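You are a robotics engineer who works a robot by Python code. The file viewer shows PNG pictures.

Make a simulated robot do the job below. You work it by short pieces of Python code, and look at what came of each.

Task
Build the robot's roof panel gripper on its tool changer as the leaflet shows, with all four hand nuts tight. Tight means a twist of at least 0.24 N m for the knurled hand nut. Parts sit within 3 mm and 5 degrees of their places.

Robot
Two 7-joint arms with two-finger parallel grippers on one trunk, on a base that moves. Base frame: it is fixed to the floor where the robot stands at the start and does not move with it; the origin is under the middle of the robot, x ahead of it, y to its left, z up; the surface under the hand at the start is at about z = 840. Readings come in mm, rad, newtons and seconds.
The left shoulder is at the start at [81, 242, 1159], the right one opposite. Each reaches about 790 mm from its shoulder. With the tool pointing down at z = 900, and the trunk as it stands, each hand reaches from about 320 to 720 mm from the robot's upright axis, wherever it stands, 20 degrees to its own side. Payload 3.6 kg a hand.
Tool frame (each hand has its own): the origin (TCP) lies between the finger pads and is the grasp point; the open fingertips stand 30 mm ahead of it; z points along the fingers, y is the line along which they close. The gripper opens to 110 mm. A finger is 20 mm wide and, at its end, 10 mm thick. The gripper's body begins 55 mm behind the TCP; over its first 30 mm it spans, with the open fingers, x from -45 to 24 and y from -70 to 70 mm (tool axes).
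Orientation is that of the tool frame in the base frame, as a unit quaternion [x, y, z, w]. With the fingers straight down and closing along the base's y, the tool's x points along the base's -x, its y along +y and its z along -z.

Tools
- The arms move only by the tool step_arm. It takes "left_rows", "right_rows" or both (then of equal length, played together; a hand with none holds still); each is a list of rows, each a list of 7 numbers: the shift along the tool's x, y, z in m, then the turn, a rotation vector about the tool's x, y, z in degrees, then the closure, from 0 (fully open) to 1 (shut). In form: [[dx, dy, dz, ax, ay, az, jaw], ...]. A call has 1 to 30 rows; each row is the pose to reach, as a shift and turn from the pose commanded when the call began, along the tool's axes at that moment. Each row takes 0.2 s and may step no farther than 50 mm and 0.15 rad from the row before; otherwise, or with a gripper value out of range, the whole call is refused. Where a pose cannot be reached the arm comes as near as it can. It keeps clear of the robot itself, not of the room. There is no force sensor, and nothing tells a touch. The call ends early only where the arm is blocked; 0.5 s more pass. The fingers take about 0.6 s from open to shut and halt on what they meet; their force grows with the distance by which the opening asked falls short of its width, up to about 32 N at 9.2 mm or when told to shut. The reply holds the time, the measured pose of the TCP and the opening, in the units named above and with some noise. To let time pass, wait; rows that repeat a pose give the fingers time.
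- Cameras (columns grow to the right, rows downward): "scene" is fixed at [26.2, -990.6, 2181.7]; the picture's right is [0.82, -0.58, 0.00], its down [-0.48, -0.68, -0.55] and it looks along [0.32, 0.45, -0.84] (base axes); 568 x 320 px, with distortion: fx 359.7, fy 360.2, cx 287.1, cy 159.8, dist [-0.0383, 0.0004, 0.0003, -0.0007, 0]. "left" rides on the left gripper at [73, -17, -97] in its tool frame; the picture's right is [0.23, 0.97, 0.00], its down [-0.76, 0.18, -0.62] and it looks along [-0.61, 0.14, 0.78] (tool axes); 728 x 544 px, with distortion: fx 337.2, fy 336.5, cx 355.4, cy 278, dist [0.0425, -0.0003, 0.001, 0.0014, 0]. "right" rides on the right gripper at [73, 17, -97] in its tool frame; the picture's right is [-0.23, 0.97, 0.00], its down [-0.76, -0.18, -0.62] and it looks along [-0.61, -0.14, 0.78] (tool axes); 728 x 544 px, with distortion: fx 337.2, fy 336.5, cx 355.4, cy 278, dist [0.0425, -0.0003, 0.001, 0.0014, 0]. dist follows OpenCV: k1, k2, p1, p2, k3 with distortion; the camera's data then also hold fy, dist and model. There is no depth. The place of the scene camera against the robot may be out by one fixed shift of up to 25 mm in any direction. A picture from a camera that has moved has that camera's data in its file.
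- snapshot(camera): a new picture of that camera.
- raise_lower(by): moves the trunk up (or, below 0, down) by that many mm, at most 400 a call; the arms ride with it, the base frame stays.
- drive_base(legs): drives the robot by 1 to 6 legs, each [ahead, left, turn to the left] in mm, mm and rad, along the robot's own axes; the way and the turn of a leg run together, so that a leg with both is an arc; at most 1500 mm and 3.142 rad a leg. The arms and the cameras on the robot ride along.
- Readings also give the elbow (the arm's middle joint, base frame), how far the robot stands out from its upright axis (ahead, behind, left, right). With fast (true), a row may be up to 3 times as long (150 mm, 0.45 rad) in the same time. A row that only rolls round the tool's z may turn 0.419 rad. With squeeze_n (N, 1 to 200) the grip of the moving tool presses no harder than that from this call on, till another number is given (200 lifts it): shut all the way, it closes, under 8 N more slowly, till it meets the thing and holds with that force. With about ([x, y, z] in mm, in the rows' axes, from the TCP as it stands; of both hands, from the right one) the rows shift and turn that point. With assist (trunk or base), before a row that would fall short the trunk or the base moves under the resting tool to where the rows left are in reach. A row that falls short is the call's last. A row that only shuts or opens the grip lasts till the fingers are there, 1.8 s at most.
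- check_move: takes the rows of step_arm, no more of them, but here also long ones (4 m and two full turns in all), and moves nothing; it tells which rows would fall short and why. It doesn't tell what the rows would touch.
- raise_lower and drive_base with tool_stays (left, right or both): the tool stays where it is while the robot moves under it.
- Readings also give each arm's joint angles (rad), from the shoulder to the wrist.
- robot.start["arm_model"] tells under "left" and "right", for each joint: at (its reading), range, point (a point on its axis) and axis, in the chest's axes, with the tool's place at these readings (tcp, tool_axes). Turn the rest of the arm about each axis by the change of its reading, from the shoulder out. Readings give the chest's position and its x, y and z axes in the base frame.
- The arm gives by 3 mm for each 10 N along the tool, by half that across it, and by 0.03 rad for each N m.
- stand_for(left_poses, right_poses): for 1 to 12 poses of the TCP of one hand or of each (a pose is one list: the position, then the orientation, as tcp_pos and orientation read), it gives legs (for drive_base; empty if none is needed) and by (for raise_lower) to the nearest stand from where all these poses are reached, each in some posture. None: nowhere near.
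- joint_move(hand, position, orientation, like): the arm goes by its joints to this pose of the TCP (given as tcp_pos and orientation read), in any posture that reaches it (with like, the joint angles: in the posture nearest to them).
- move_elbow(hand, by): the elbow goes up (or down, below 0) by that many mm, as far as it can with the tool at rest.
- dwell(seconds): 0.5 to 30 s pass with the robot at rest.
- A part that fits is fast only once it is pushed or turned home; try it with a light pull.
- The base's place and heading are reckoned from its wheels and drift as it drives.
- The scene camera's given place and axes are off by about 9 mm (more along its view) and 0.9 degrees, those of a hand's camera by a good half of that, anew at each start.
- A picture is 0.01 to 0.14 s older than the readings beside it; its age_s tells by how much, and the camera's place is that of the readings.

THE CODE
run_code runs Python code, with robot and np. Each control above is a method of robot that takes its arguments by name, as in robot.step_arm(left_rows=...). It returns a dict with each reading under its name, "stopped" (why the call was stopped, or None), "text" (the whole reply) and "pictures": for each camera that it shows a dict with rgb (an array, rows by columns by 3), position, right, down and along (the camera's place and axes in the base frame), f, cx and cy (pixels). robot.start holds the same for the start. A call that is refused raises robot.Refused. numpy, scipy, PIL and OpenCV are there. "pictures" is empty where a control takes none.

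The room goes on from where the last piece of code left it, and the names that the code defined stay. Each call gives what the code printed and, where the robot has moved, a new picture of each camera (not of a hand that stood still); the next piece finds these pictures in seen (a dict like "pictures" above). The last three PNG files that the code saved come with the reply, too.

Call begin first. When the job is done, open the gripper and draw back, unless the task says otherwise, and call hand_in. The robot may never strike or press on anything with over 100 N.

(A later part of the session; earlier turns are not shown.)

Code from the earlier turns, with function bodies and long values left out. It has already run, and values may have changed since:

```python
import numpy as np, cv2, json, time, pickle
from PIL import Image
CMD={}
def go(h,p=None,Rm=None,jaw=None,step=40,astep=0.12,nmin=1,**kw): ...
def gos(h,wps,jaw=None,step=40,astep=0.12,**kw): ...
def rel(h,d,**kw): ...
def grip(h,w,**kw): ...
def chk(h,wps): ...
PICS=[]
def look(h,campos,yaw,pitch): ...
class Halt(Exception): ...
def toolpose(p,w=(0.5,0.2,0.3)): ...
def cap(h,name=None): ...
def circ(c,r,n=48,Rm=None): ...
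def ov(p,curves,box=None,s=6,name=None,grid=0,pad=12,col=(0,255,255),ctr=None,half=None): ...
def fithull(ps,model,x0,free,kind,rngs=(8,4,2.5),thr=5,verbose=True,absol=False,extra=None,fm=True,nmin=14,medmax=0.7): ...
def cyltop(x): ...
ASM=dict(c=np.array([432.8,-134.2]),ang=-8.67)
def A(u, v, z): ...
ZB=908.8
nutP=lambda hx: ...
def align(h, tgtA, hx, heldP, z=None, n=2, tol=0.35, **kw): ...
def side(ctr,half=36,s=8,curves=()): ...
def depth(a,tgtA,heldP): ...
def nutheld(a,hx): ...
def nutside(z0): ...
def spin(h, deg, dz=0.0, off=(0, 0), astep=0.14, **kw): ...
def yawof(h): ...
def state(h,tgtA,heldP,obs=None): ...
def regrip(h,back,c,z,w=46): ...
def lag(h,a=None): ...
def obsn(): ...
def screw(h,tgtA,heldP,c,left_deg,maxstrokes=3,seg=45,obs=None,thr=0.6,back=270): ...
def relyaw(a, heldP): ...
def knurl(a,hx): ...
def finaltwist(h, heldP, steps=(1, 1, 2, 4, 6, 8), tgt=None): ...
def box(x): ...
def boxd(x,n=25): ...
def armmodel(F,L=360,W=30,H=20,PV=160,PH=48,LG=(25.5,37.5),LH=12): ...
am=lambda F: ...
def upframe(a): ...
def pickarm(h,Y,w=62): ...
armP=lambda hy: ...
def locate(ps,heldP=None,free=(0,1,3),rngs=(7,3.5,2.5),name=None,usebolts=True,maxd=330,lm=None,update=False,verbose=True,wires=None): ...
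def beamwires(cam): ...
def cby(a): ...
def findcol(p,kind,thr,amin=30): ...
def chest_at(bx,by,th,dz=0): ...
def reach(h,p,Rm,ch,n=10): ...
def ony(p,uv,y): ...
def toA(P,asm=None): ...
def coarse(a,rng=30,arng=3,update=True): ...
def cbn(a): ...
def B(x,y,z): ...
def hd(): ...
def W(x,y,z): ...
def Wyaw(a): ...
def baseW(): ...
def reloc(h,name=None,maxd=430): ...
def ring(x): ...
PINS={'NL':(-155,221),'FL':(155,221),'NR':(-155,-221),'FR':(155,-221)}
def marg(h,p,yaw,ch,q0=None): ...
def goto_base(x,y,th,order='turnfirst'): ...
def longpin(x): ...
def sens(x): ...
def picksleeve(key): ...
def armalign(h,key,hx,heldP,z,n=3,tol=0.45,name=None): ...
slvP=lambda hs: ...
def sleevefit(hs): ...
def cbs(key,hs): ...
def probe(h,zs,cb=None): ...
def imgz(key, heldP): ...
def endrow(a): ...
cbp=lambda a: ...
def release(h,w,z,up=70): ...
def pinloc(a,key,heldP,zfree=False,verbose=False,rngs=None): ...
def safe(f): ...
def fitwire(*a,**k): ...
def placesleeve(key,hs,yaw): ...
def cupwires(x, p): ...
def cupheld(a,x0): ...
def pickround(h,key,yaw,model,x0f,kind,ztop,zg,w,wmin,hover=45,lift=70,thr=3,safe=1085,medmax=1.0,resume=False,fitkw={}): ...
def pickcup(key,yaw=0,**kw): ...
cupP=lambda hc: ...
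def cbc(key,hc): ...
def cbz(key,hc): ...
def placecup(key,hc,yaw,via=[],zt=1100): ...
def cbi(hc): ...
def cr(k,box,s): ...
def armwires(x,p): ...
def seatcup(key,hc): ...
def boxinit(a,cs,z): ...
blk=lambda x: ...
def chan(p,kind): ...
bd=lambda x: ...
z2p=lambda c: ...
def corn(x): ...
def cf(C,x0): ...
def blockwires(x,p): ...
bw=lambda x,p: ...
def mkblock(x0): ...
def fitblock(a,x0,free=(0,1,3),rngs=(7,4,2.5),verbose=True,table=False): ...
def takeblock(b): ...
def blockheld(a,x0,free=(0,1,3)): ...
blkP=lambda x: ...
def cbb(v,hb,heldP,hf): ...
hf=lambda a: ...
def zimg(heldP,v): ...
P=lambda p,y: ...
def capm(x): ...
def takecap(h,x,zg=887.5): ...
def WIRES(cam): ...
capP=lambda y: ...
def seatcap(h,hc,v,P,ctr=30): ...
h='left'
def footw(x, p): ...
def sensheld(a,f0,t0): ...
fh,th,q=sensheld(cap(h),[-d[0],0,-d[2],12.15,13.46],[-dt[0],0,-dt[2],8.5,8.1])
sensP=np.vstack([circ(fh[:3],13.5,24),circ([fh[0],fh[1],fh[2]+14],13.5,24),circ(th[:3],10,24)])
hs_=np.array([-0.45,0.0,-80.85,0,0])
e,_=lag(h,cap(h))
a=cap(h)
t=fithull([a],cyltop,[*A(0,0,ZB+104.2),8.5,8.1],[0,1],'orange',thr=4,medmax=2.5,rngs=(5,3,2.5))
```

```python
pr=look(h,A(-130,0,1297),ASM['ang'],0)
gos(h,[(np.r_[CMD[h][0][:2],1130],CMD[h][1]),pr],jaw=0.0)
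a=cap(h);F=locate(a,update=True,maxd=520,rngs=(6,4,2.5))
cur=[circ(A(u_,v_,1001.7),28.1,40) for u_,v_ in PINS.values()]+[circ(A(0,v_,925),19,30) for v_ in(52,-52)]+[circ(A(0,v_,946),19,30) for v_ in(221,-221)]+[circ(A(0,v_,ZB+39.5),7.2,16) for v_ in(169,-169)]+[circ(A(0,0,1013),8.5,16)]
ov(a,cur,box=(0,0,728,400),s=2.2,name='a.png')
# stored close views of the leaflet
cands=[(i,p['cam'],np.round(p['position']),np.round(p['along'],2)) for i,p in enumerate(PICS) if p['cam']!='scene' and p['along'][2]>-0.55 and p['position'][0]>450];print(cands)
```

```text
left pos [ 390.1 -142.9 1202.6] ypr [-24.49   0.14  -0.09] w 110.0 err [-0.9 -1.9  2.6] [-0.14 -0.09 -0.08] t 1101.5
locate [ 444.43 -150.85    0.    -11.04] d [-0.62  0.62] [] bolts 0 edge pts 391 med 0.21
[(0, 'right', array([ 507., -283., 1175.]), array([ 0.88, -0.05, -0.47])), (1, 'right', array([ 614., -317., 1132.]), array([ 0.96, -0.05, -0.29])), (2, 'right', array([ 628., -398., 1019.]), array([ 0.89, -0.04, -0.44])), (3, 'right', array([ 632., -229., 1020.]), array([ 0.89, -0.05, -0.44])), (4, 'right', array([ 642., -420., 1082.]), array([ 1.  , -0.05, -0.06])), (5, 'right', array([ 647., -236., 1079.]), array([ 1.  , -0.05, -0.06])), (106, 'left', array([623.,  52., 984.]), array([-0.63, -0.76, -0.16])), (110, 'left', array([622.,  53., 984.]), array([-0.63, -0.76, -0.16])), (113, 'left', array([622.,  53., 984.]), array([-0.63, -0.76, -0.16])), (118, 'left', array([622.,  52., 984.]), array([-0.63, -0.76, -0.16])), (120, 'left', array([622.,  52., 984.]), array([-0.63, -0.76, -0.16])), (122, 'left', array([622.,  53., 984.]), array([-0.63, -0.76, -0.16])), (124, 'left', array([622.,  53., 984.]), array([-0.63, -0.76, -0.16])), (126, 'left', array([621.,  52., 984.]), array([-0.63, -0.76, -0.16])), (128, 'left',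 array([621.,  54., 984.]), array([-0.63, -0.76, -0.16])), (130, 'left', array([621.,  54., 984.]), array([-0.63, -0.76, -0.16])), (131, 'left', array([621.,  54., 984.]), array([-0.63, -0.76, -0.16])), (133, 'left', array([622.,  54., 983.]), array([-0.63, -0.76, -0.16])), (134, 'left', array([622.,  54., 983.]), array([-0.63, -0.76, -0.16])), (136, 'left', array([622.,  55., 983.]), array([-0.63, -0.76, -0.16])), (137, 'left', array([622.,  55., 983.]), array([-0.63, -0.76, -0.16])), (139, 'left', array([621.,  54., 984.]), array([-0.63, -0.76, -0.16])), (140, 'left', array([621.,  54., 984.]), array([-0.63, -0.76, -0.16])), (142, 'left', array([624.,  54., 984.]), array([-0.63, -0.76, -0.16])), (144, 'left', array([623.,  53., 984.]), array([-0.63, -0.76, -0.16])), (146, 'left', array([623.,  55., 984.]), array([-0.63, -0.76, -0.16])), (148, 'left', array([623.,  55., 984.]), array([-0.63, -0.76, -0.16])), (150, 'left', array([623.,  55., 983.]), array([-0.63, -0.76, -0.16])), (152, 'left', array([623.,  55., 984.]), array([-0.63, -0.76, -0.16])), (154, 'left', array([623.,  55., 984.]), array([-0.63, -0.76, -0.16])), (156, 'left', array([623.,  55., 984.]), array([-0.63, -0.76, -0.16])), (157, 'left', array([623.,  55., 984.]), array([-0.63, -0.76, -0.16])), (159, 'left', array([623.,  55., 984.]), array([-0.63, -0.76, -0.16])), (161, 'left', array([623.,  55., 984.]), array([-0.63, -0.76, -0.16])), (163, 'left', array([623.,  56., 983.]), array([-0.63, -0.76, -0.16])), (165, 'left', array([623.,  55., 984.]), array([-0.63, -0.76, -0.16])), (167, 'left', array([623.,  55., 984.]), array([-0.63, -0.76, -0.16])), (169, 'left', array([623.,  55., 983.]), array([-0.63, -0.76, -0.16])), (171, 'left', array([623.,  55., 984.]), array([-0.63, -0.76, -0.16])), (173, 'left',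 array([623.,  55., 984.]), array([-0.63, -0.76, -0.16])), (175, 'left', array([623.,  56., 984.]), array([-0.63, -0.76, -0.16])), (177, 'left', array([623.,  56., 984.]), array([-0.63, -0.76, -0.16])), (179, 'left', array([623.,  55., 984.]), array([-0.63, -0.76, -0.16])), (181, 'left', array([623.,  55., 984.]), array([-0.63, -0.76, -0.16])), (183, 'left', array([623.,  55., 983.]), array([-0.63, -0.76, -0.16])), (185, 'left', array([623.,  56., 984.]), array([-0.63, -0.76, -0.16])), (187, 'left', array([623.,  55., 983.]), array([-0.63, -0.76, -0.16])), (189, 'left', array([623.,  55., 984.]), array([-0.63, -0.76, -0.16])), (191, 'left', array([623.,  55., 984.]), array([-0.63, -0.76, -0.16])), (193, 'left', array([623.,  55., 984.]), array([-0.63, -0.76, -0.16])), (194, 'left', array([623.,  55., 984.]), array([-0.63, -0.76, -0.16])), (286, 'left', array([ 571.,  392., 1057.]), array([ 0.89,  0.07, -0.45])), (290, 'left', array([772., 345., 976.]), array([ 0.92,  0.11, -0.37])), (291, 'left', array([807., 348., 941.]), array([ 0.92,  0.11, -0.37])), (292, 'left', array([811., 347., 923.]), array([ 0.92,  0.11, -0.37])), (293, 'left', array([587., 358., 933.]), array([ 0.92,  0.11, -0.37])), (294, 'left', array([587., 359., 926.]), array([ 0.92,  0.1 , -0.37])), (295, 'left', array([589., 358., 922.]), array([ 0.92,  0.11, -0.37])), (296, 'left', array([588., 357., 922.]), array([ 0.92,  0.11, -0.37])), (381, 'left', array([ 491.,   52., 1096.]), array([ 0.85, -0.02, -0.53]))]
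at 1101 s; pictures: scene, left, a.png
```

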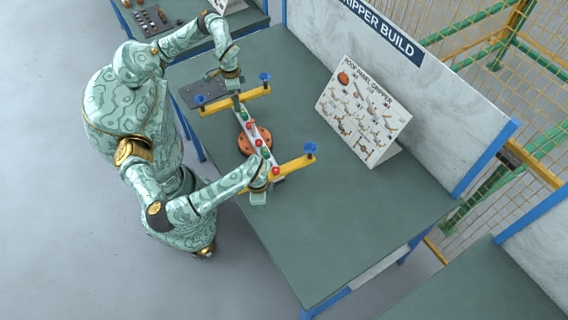

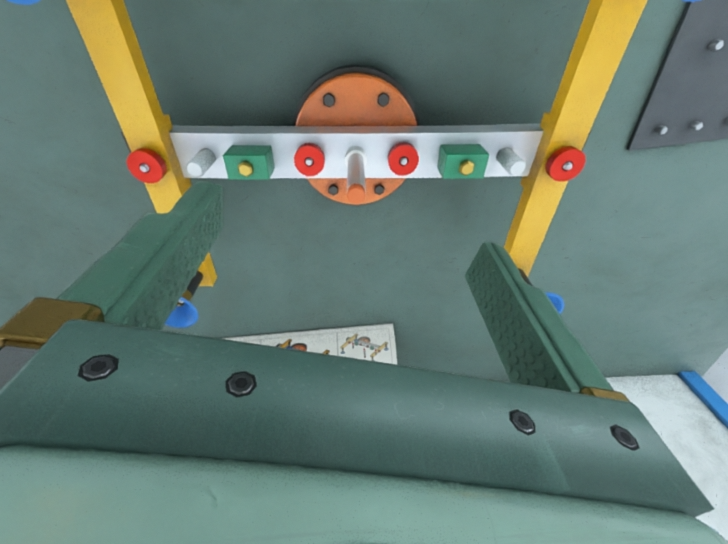

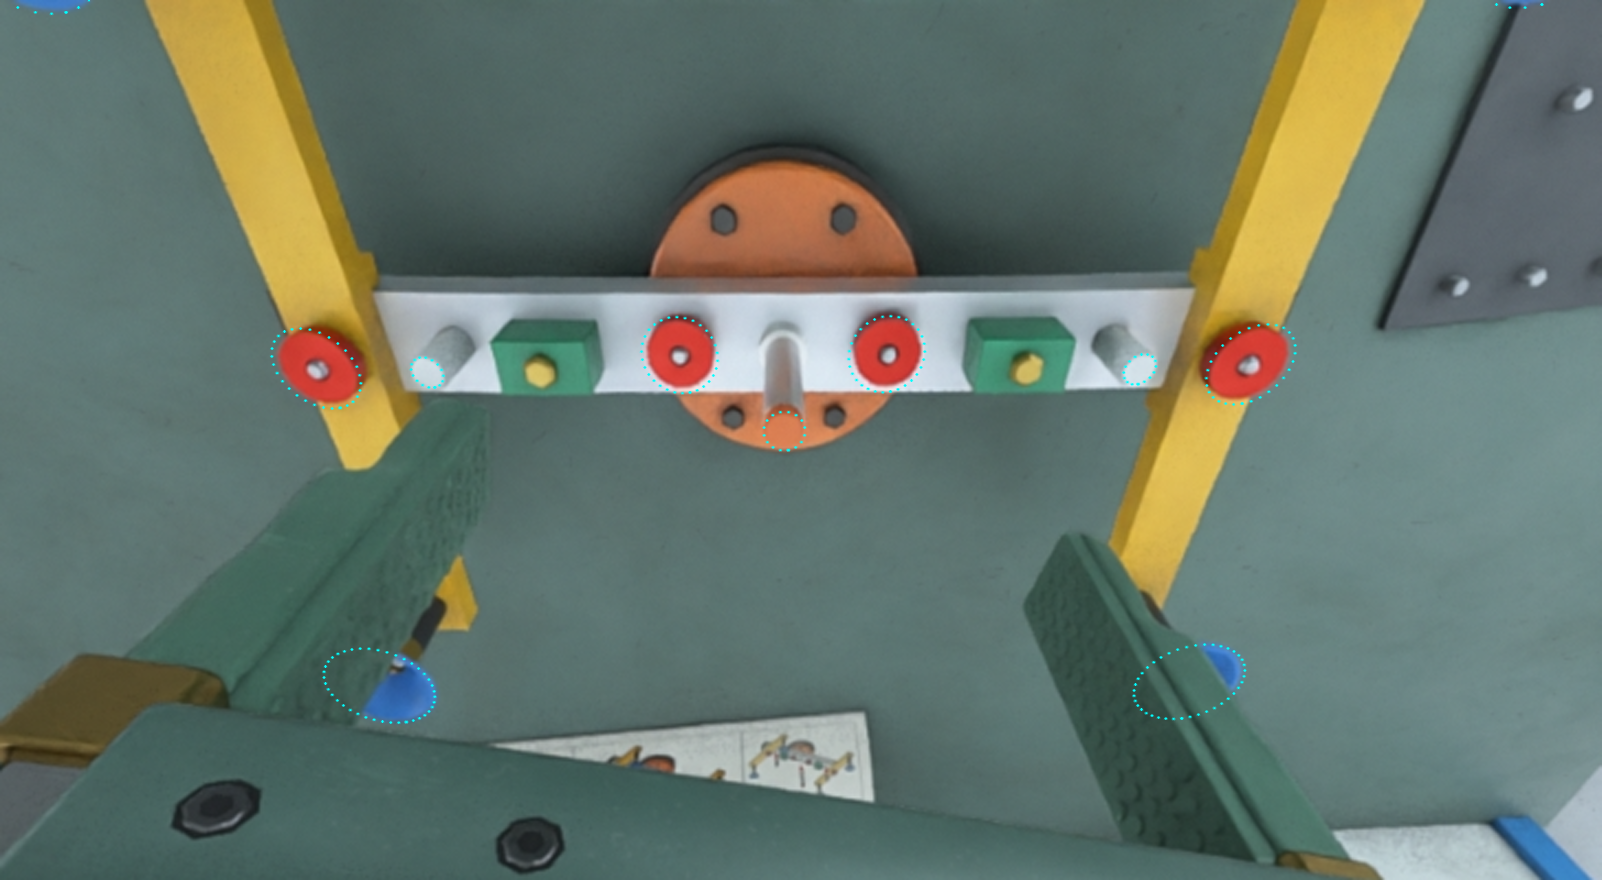

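```python
for i,n in zip((1,2,3),('s0.png','s1.png','s2.png')):
    im=PICS[i]['rgb'][:400][::-1,::-1];Image.fromarray(cv2.resize(np.ascontiguousarray(im),None,fx=2,fy=2,interpolation=cv2.INTER_CUBIC)).save(n)
```

```text
at 1101 s; pictures: s0.png, s1.png, s2.png
```

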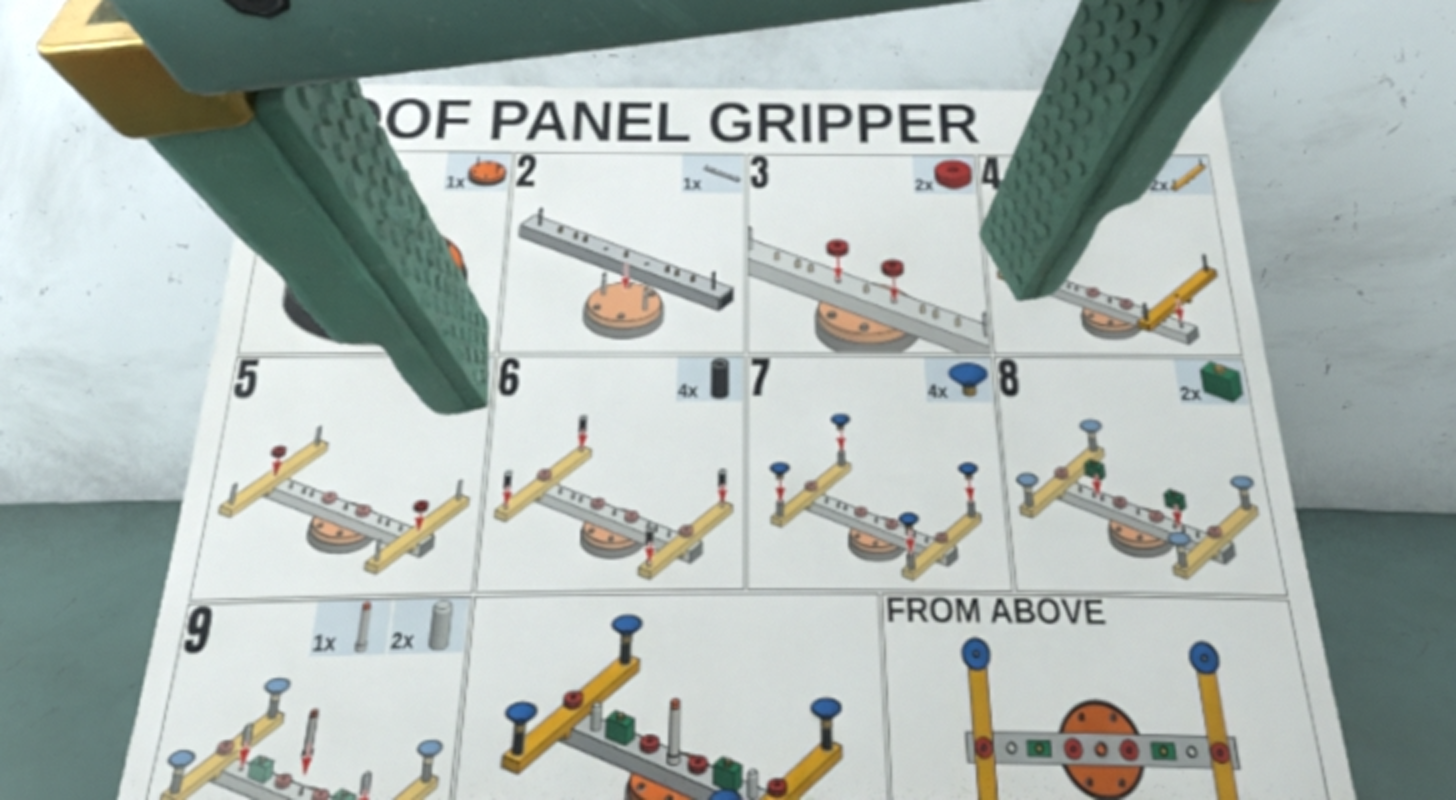

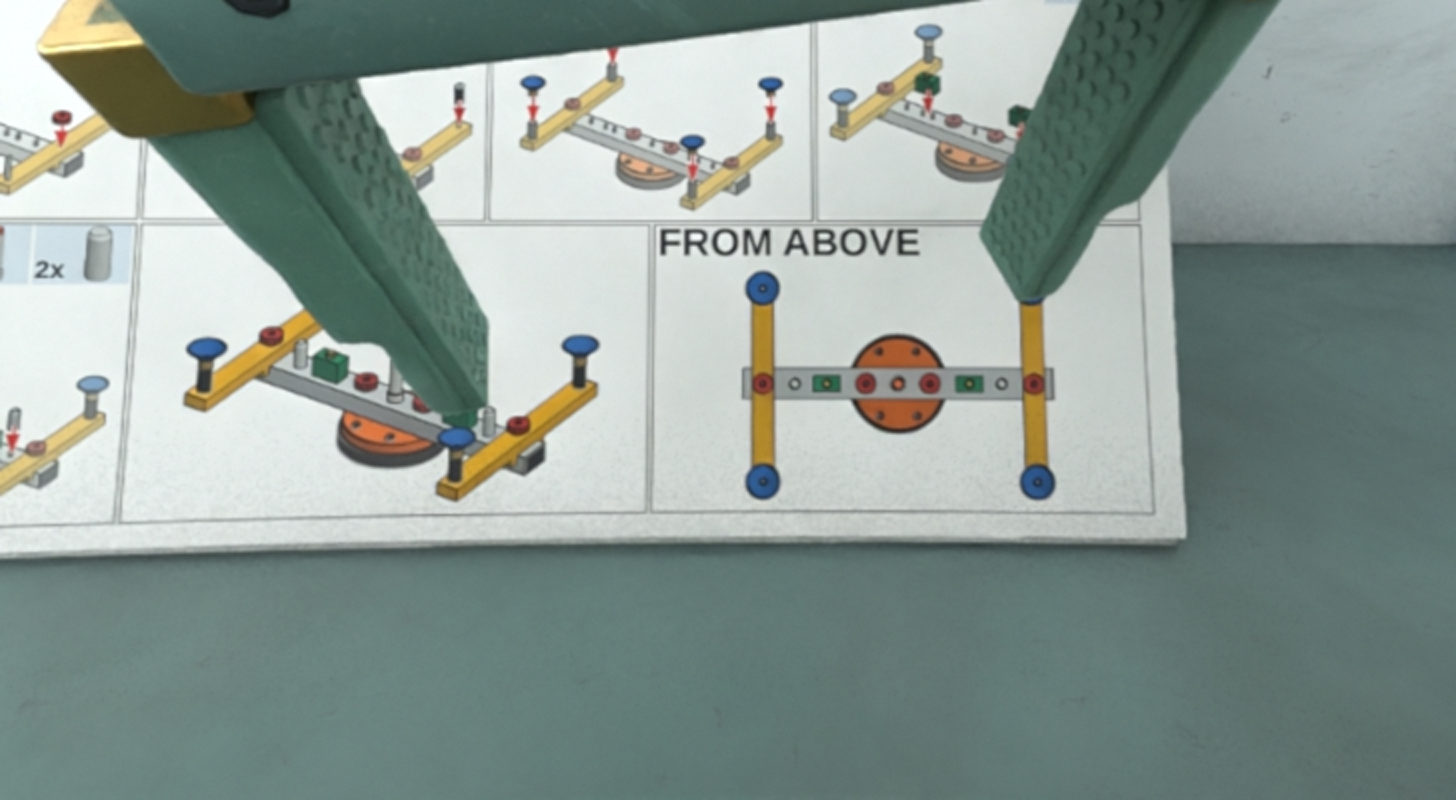

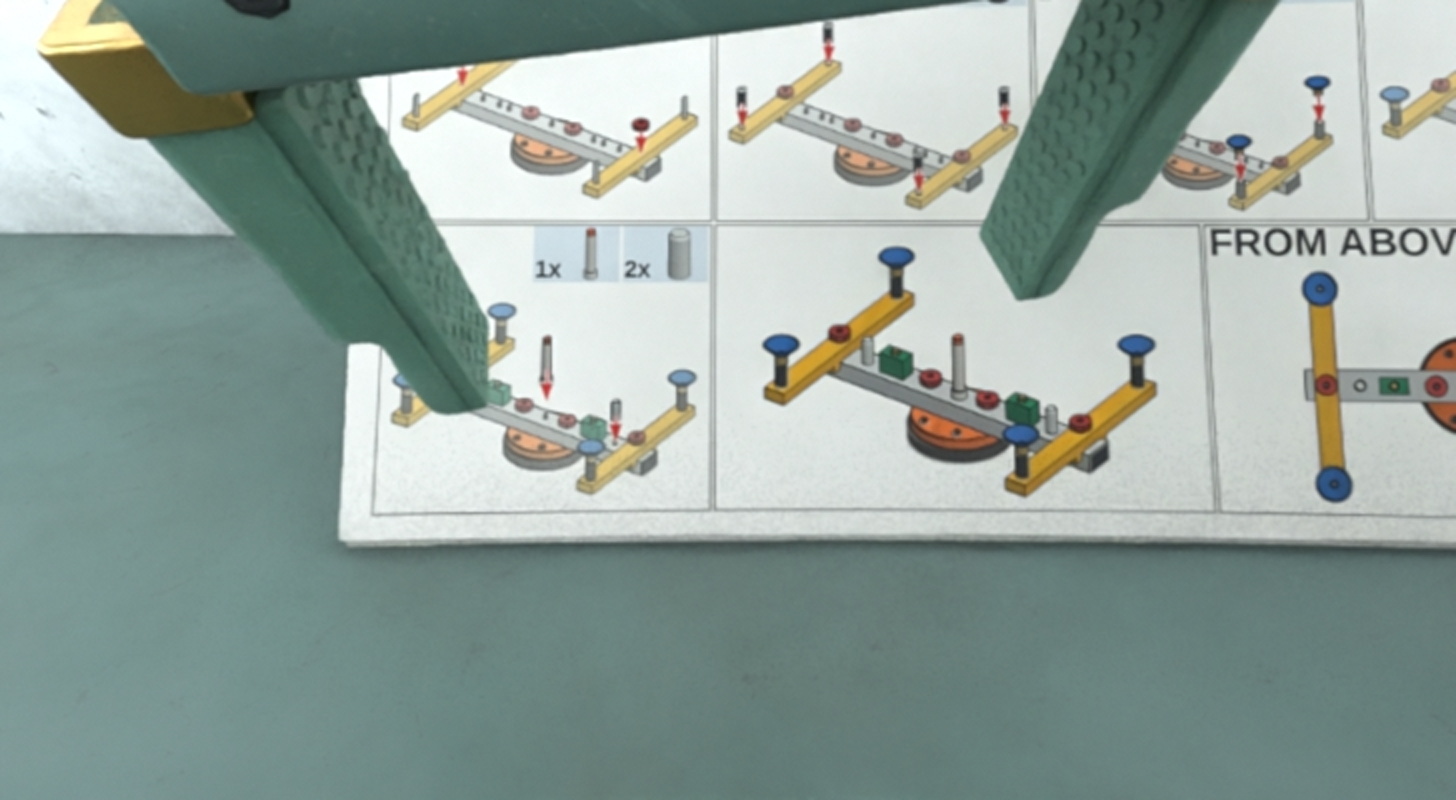

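```python
last=None
for i in range(381,484):
    p=PICS[i]
    if p['cam']!='left': continue
    cm=p['cmd'][0] if isinstance(p['cmd'],(tuple,list)) else p['cmd']
    if 970<cm[2]<1000 and p['w']<25:
        P,Rt=toolpose(p,(0,.5,.5));print(i,np.round(cm,1),'lag',np.round(P-cm,2),'true z %.2f'%P[2],'w',p['w'])
```

```text
400 [637.   41.4 990. ] lag [-0.36 -0.36 -0.21] true z 989.79 w 18.4
401 [637.   41.4 984. ] lag [ 0.11  0.11 -0.25] true z 983.75 w 18.4
402 [637.   41.4 981. ] lag [ 0.2  -0.21 -0.18] true z 980.82 w 18.4
403 [637.   41.4 979. ] lag [0.25 0.   1.73] true z 980.73 w 18.4
404 [637.   41.4 977. ] lag [ 0.14 -0.05  3.72] true z 980.72 w 18.4
405 [637.   41.4 977. ] lag [ 0.49 -0.2   3.27] true z 980.27 w 18.4
406 [637.   41.4 975. ] lag [-0.47  0.34  5.28] true z 980.28 w 18.4
407 [637.   41.4 973.5] lag [-0.58  0.34  6.76] true z 980.26 w 18.4
408 [637.   41.4 978. ] lag [0.93 0.24 2.61] true z 980.61 w 18.4
409 [637.   41.4 981. ] lag [ 0.96  0.17 -0.29] true z 980.71 w 18.4
410 [637.   41.4 983. ] lag [ 0.42 -0.41 -0.03] true z 982.97 w 18.4
411 [637.   41.4 985. ] lag [ 0.1  -1.   -0.07] true z 984.93 w 18.4
412 [637.   41.4 981. ] lag [-0.15  0.31  0.42] true z 981.42 w 18.4
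413 [637.   41.4 978. ] lag [ 0.3  -0.7   1.89] true z 979.89 w 18.4
427 [ 558.4 -391.8  990.3] lag [-0.21 -0.2   0.94] true z 991.22 w 18.4
428 [ 558.4 -391.8  982.3] lag [ 0.3  -0.09  1.01] true z 983.29 w 18.4
429 [ 558.4 -391.8  979. ] lag [-0.02 -0.69  0.84] true z 979.84 w 18.4
430 [ 558.4 -391.8  977. ] lag [0.4  0.24 2.69] true z 979.69 w 18.4
431 [ 558.4 -391.8  977. ] lag [0.4  0.24 2.69] true z 979.69 w 18.4
451 [ 254.  -338.1  995. ] lag [0.2  1.08 0.34] true z 995.34 w 18.8
452 [ 254.  -338.1  988. ] lag [-0.55  0.97 -0.44] true z 987.56 w 18.8
453 [ 254.  -338.1  982. ] lag [-1.5   0.71  1.05] true z 983.05 w 18.8
454 [ 254.  -338.1  979. ] lag [-0.55  0.77  0.61] true z 979.61 w 18.8
455 [ 254.  -338.1  977. ] lag [-0.55  0.75  2.43] true z 979.43 w 18.8
456 [ 254.  -338.1  975.5] lag [-0.48  0.73  3.83] true z 979.33 w 18.8
470 [333.2  98.4 989. ] lag [-0.9  -0.35 -0.02] true z 988.99 w 18.6
471 [333.2  98.4 981. ] lag [-0.69 -0.55 -1.15] true z 979.86 w 18.6
472 [333.2  98.4 978. ] lag [ 0.09 -0.64  0.73] true z 978.75 w 18.6
473 [333.2  98.4 976. ] lag [ 0.37 -0.78  2.45] true z 978.46 w 18.6
474 [333.2  98.4 974.5] lag [ 0.28 -0.76  3.77] true z 978.28 w 18.6
at 1101 s; pictures: none, as the robot has not moved
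```

```python
go('right',CMD['right'][0]+[0,0,30],jaw=0.0,verbose=False)
b0,hh0=baseW();goto_base(b0[0]-260,b0[1],hh0)
a=cap('left');print(toA(CMD['left'][0]),toA(CMD['right'][0]))
try:
    locate(a,update=True,maxd=700,rngs=(9,5,2.5))
except Halt: pass
cur=[circ(A(u_,v_,1001.7),28.1,40) for u_,v_ in PINS.values()]+[circ(A(0,0,1013),8.5,16)]
ov(a,cur,box=(0,0,728,400),s=2.2,name='a.png')
s=robot.snapshot(camera='scene')['pictures']['scene']['rgb'];Image.fromarray(cv2.resize(np.ascontiguousarray(s[40:250,150:430]),None,fx=4.5,fy=4.5,interpolation=cv2.INTER_CUBIC)).save('b.png')
```

```text
legs [[-225.29, -129.78, 0.0]]
['t: 1104.7', 'trunk travel left (down, up): [-281.0, 482.0]', 'robot x, y, heading: [-222.6, 108.4, -0.569]', 'stands out: [555.0, 313.0, 316.0, 564.0]'] None
left pos [ 130.8 -134.7 1201.3] ypr [-24.96  -0.09  -0.14] w 110.0 err [ 0.76 -0.92  1.3 ] [-0.09  0.14 -0.04] t 1104.7
right pos [ -23.6 -509.8 1151.5] ypr [-36.11   0.11   0.04] w 109.5 err [ 1.09 -0.62  1.5 ] [-0.04 -0.11  0.38] t 1104.7
left pos [ 130.8 -134.  1201.5] ypr [-24.96   0.02  -0.11] w 110.0 err [0.  0.7 0.2] [-0.11  0.02 -0.04] t 1105.4
right pos [ -24.2 -509.8 1151. ] ypr [-36.47   0.14  -0.07] w 109.5 err [ 0.5 -0.3 -1. ] [-0.14 -0.07  0.01] t 1106.0
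[-310.65  -41.62 1201.3 ] [-387.91 -439.97 1152.  ]
locate [ 446.62 -154.5     0.    -11.38] d [3.13 1.67] [] bolts 0 edge pts 408 med 0.37
at 1106 s; pictures: scene, right, left, a.png, b.png
```

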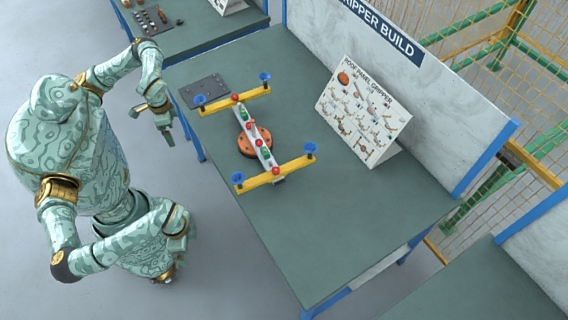

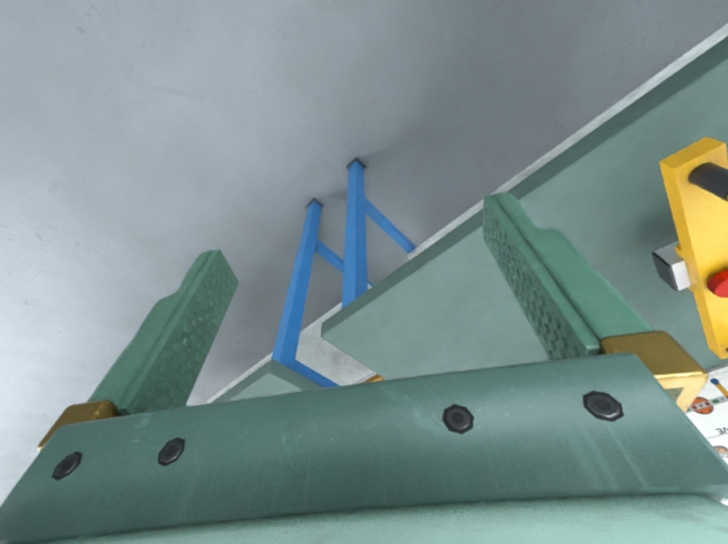

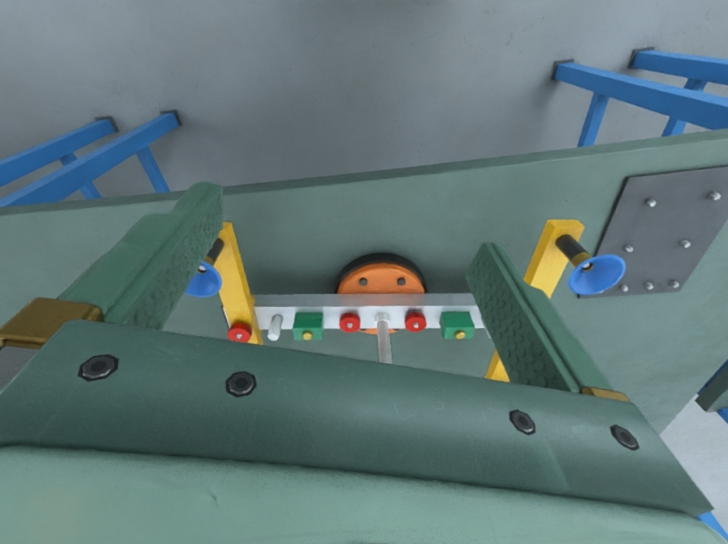

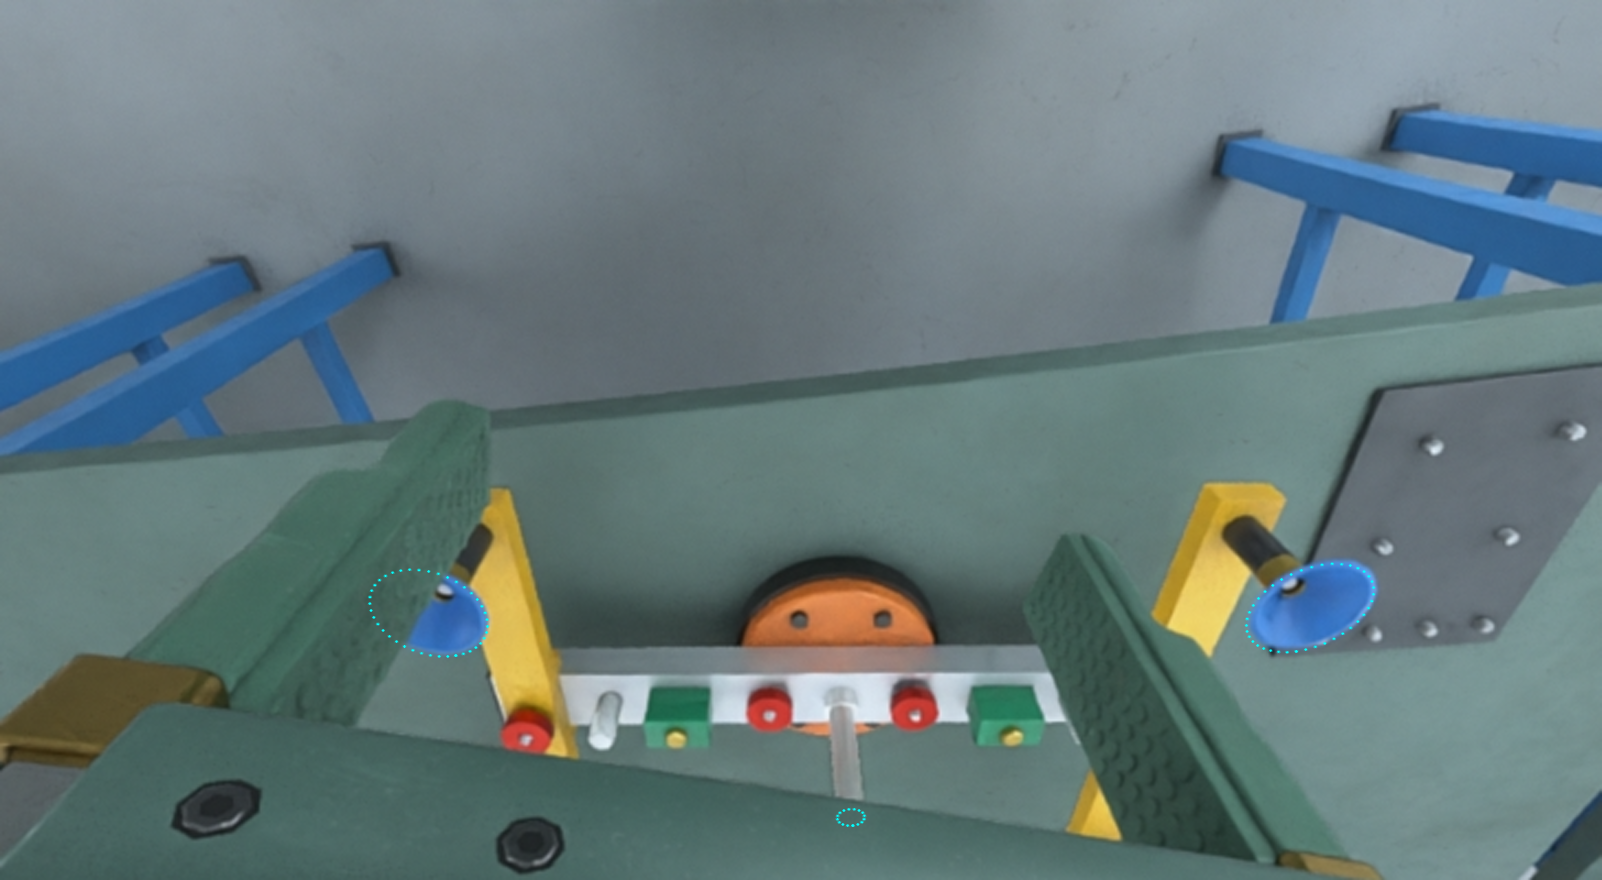

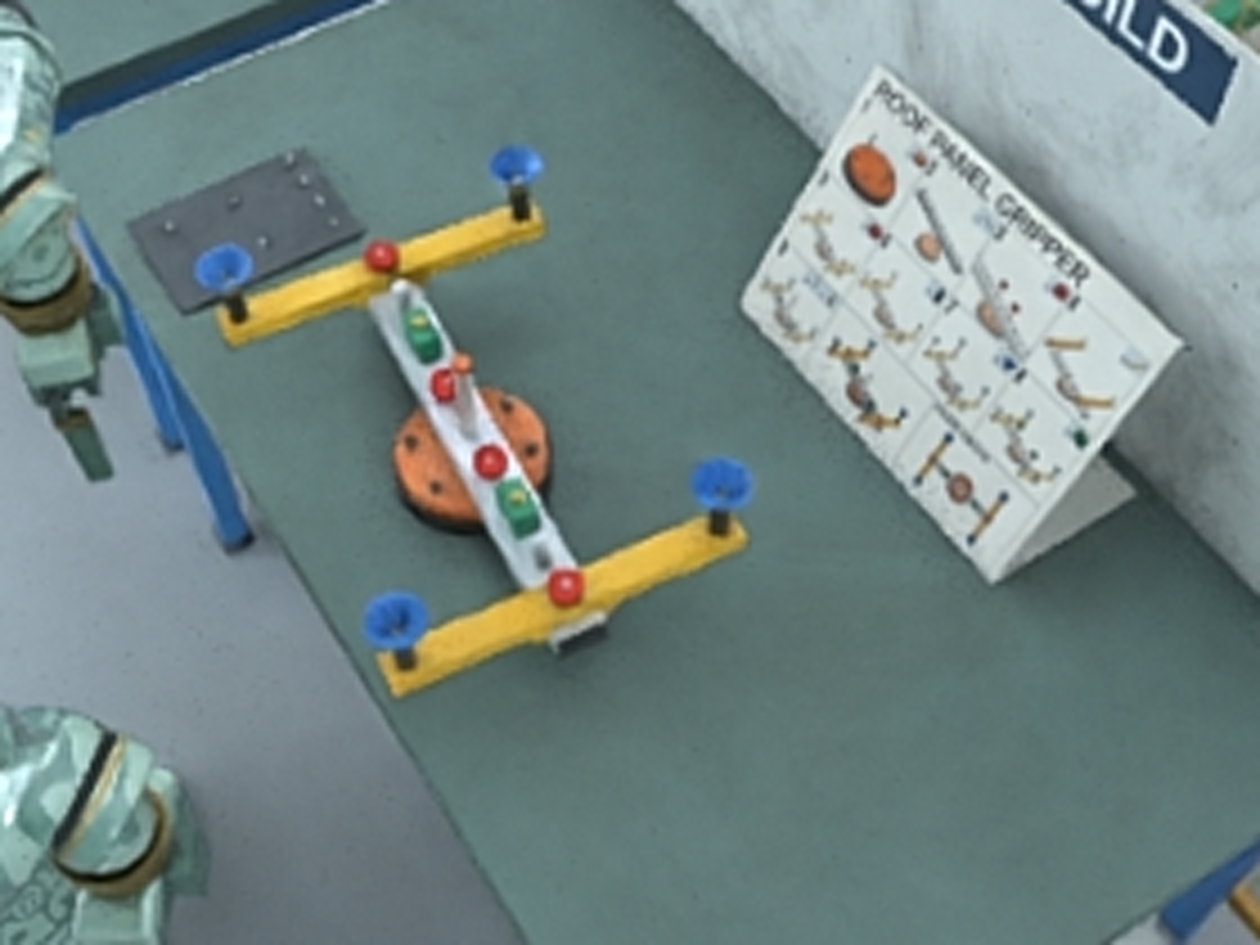

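Request:
hand_in()

```text
Handed in.
```

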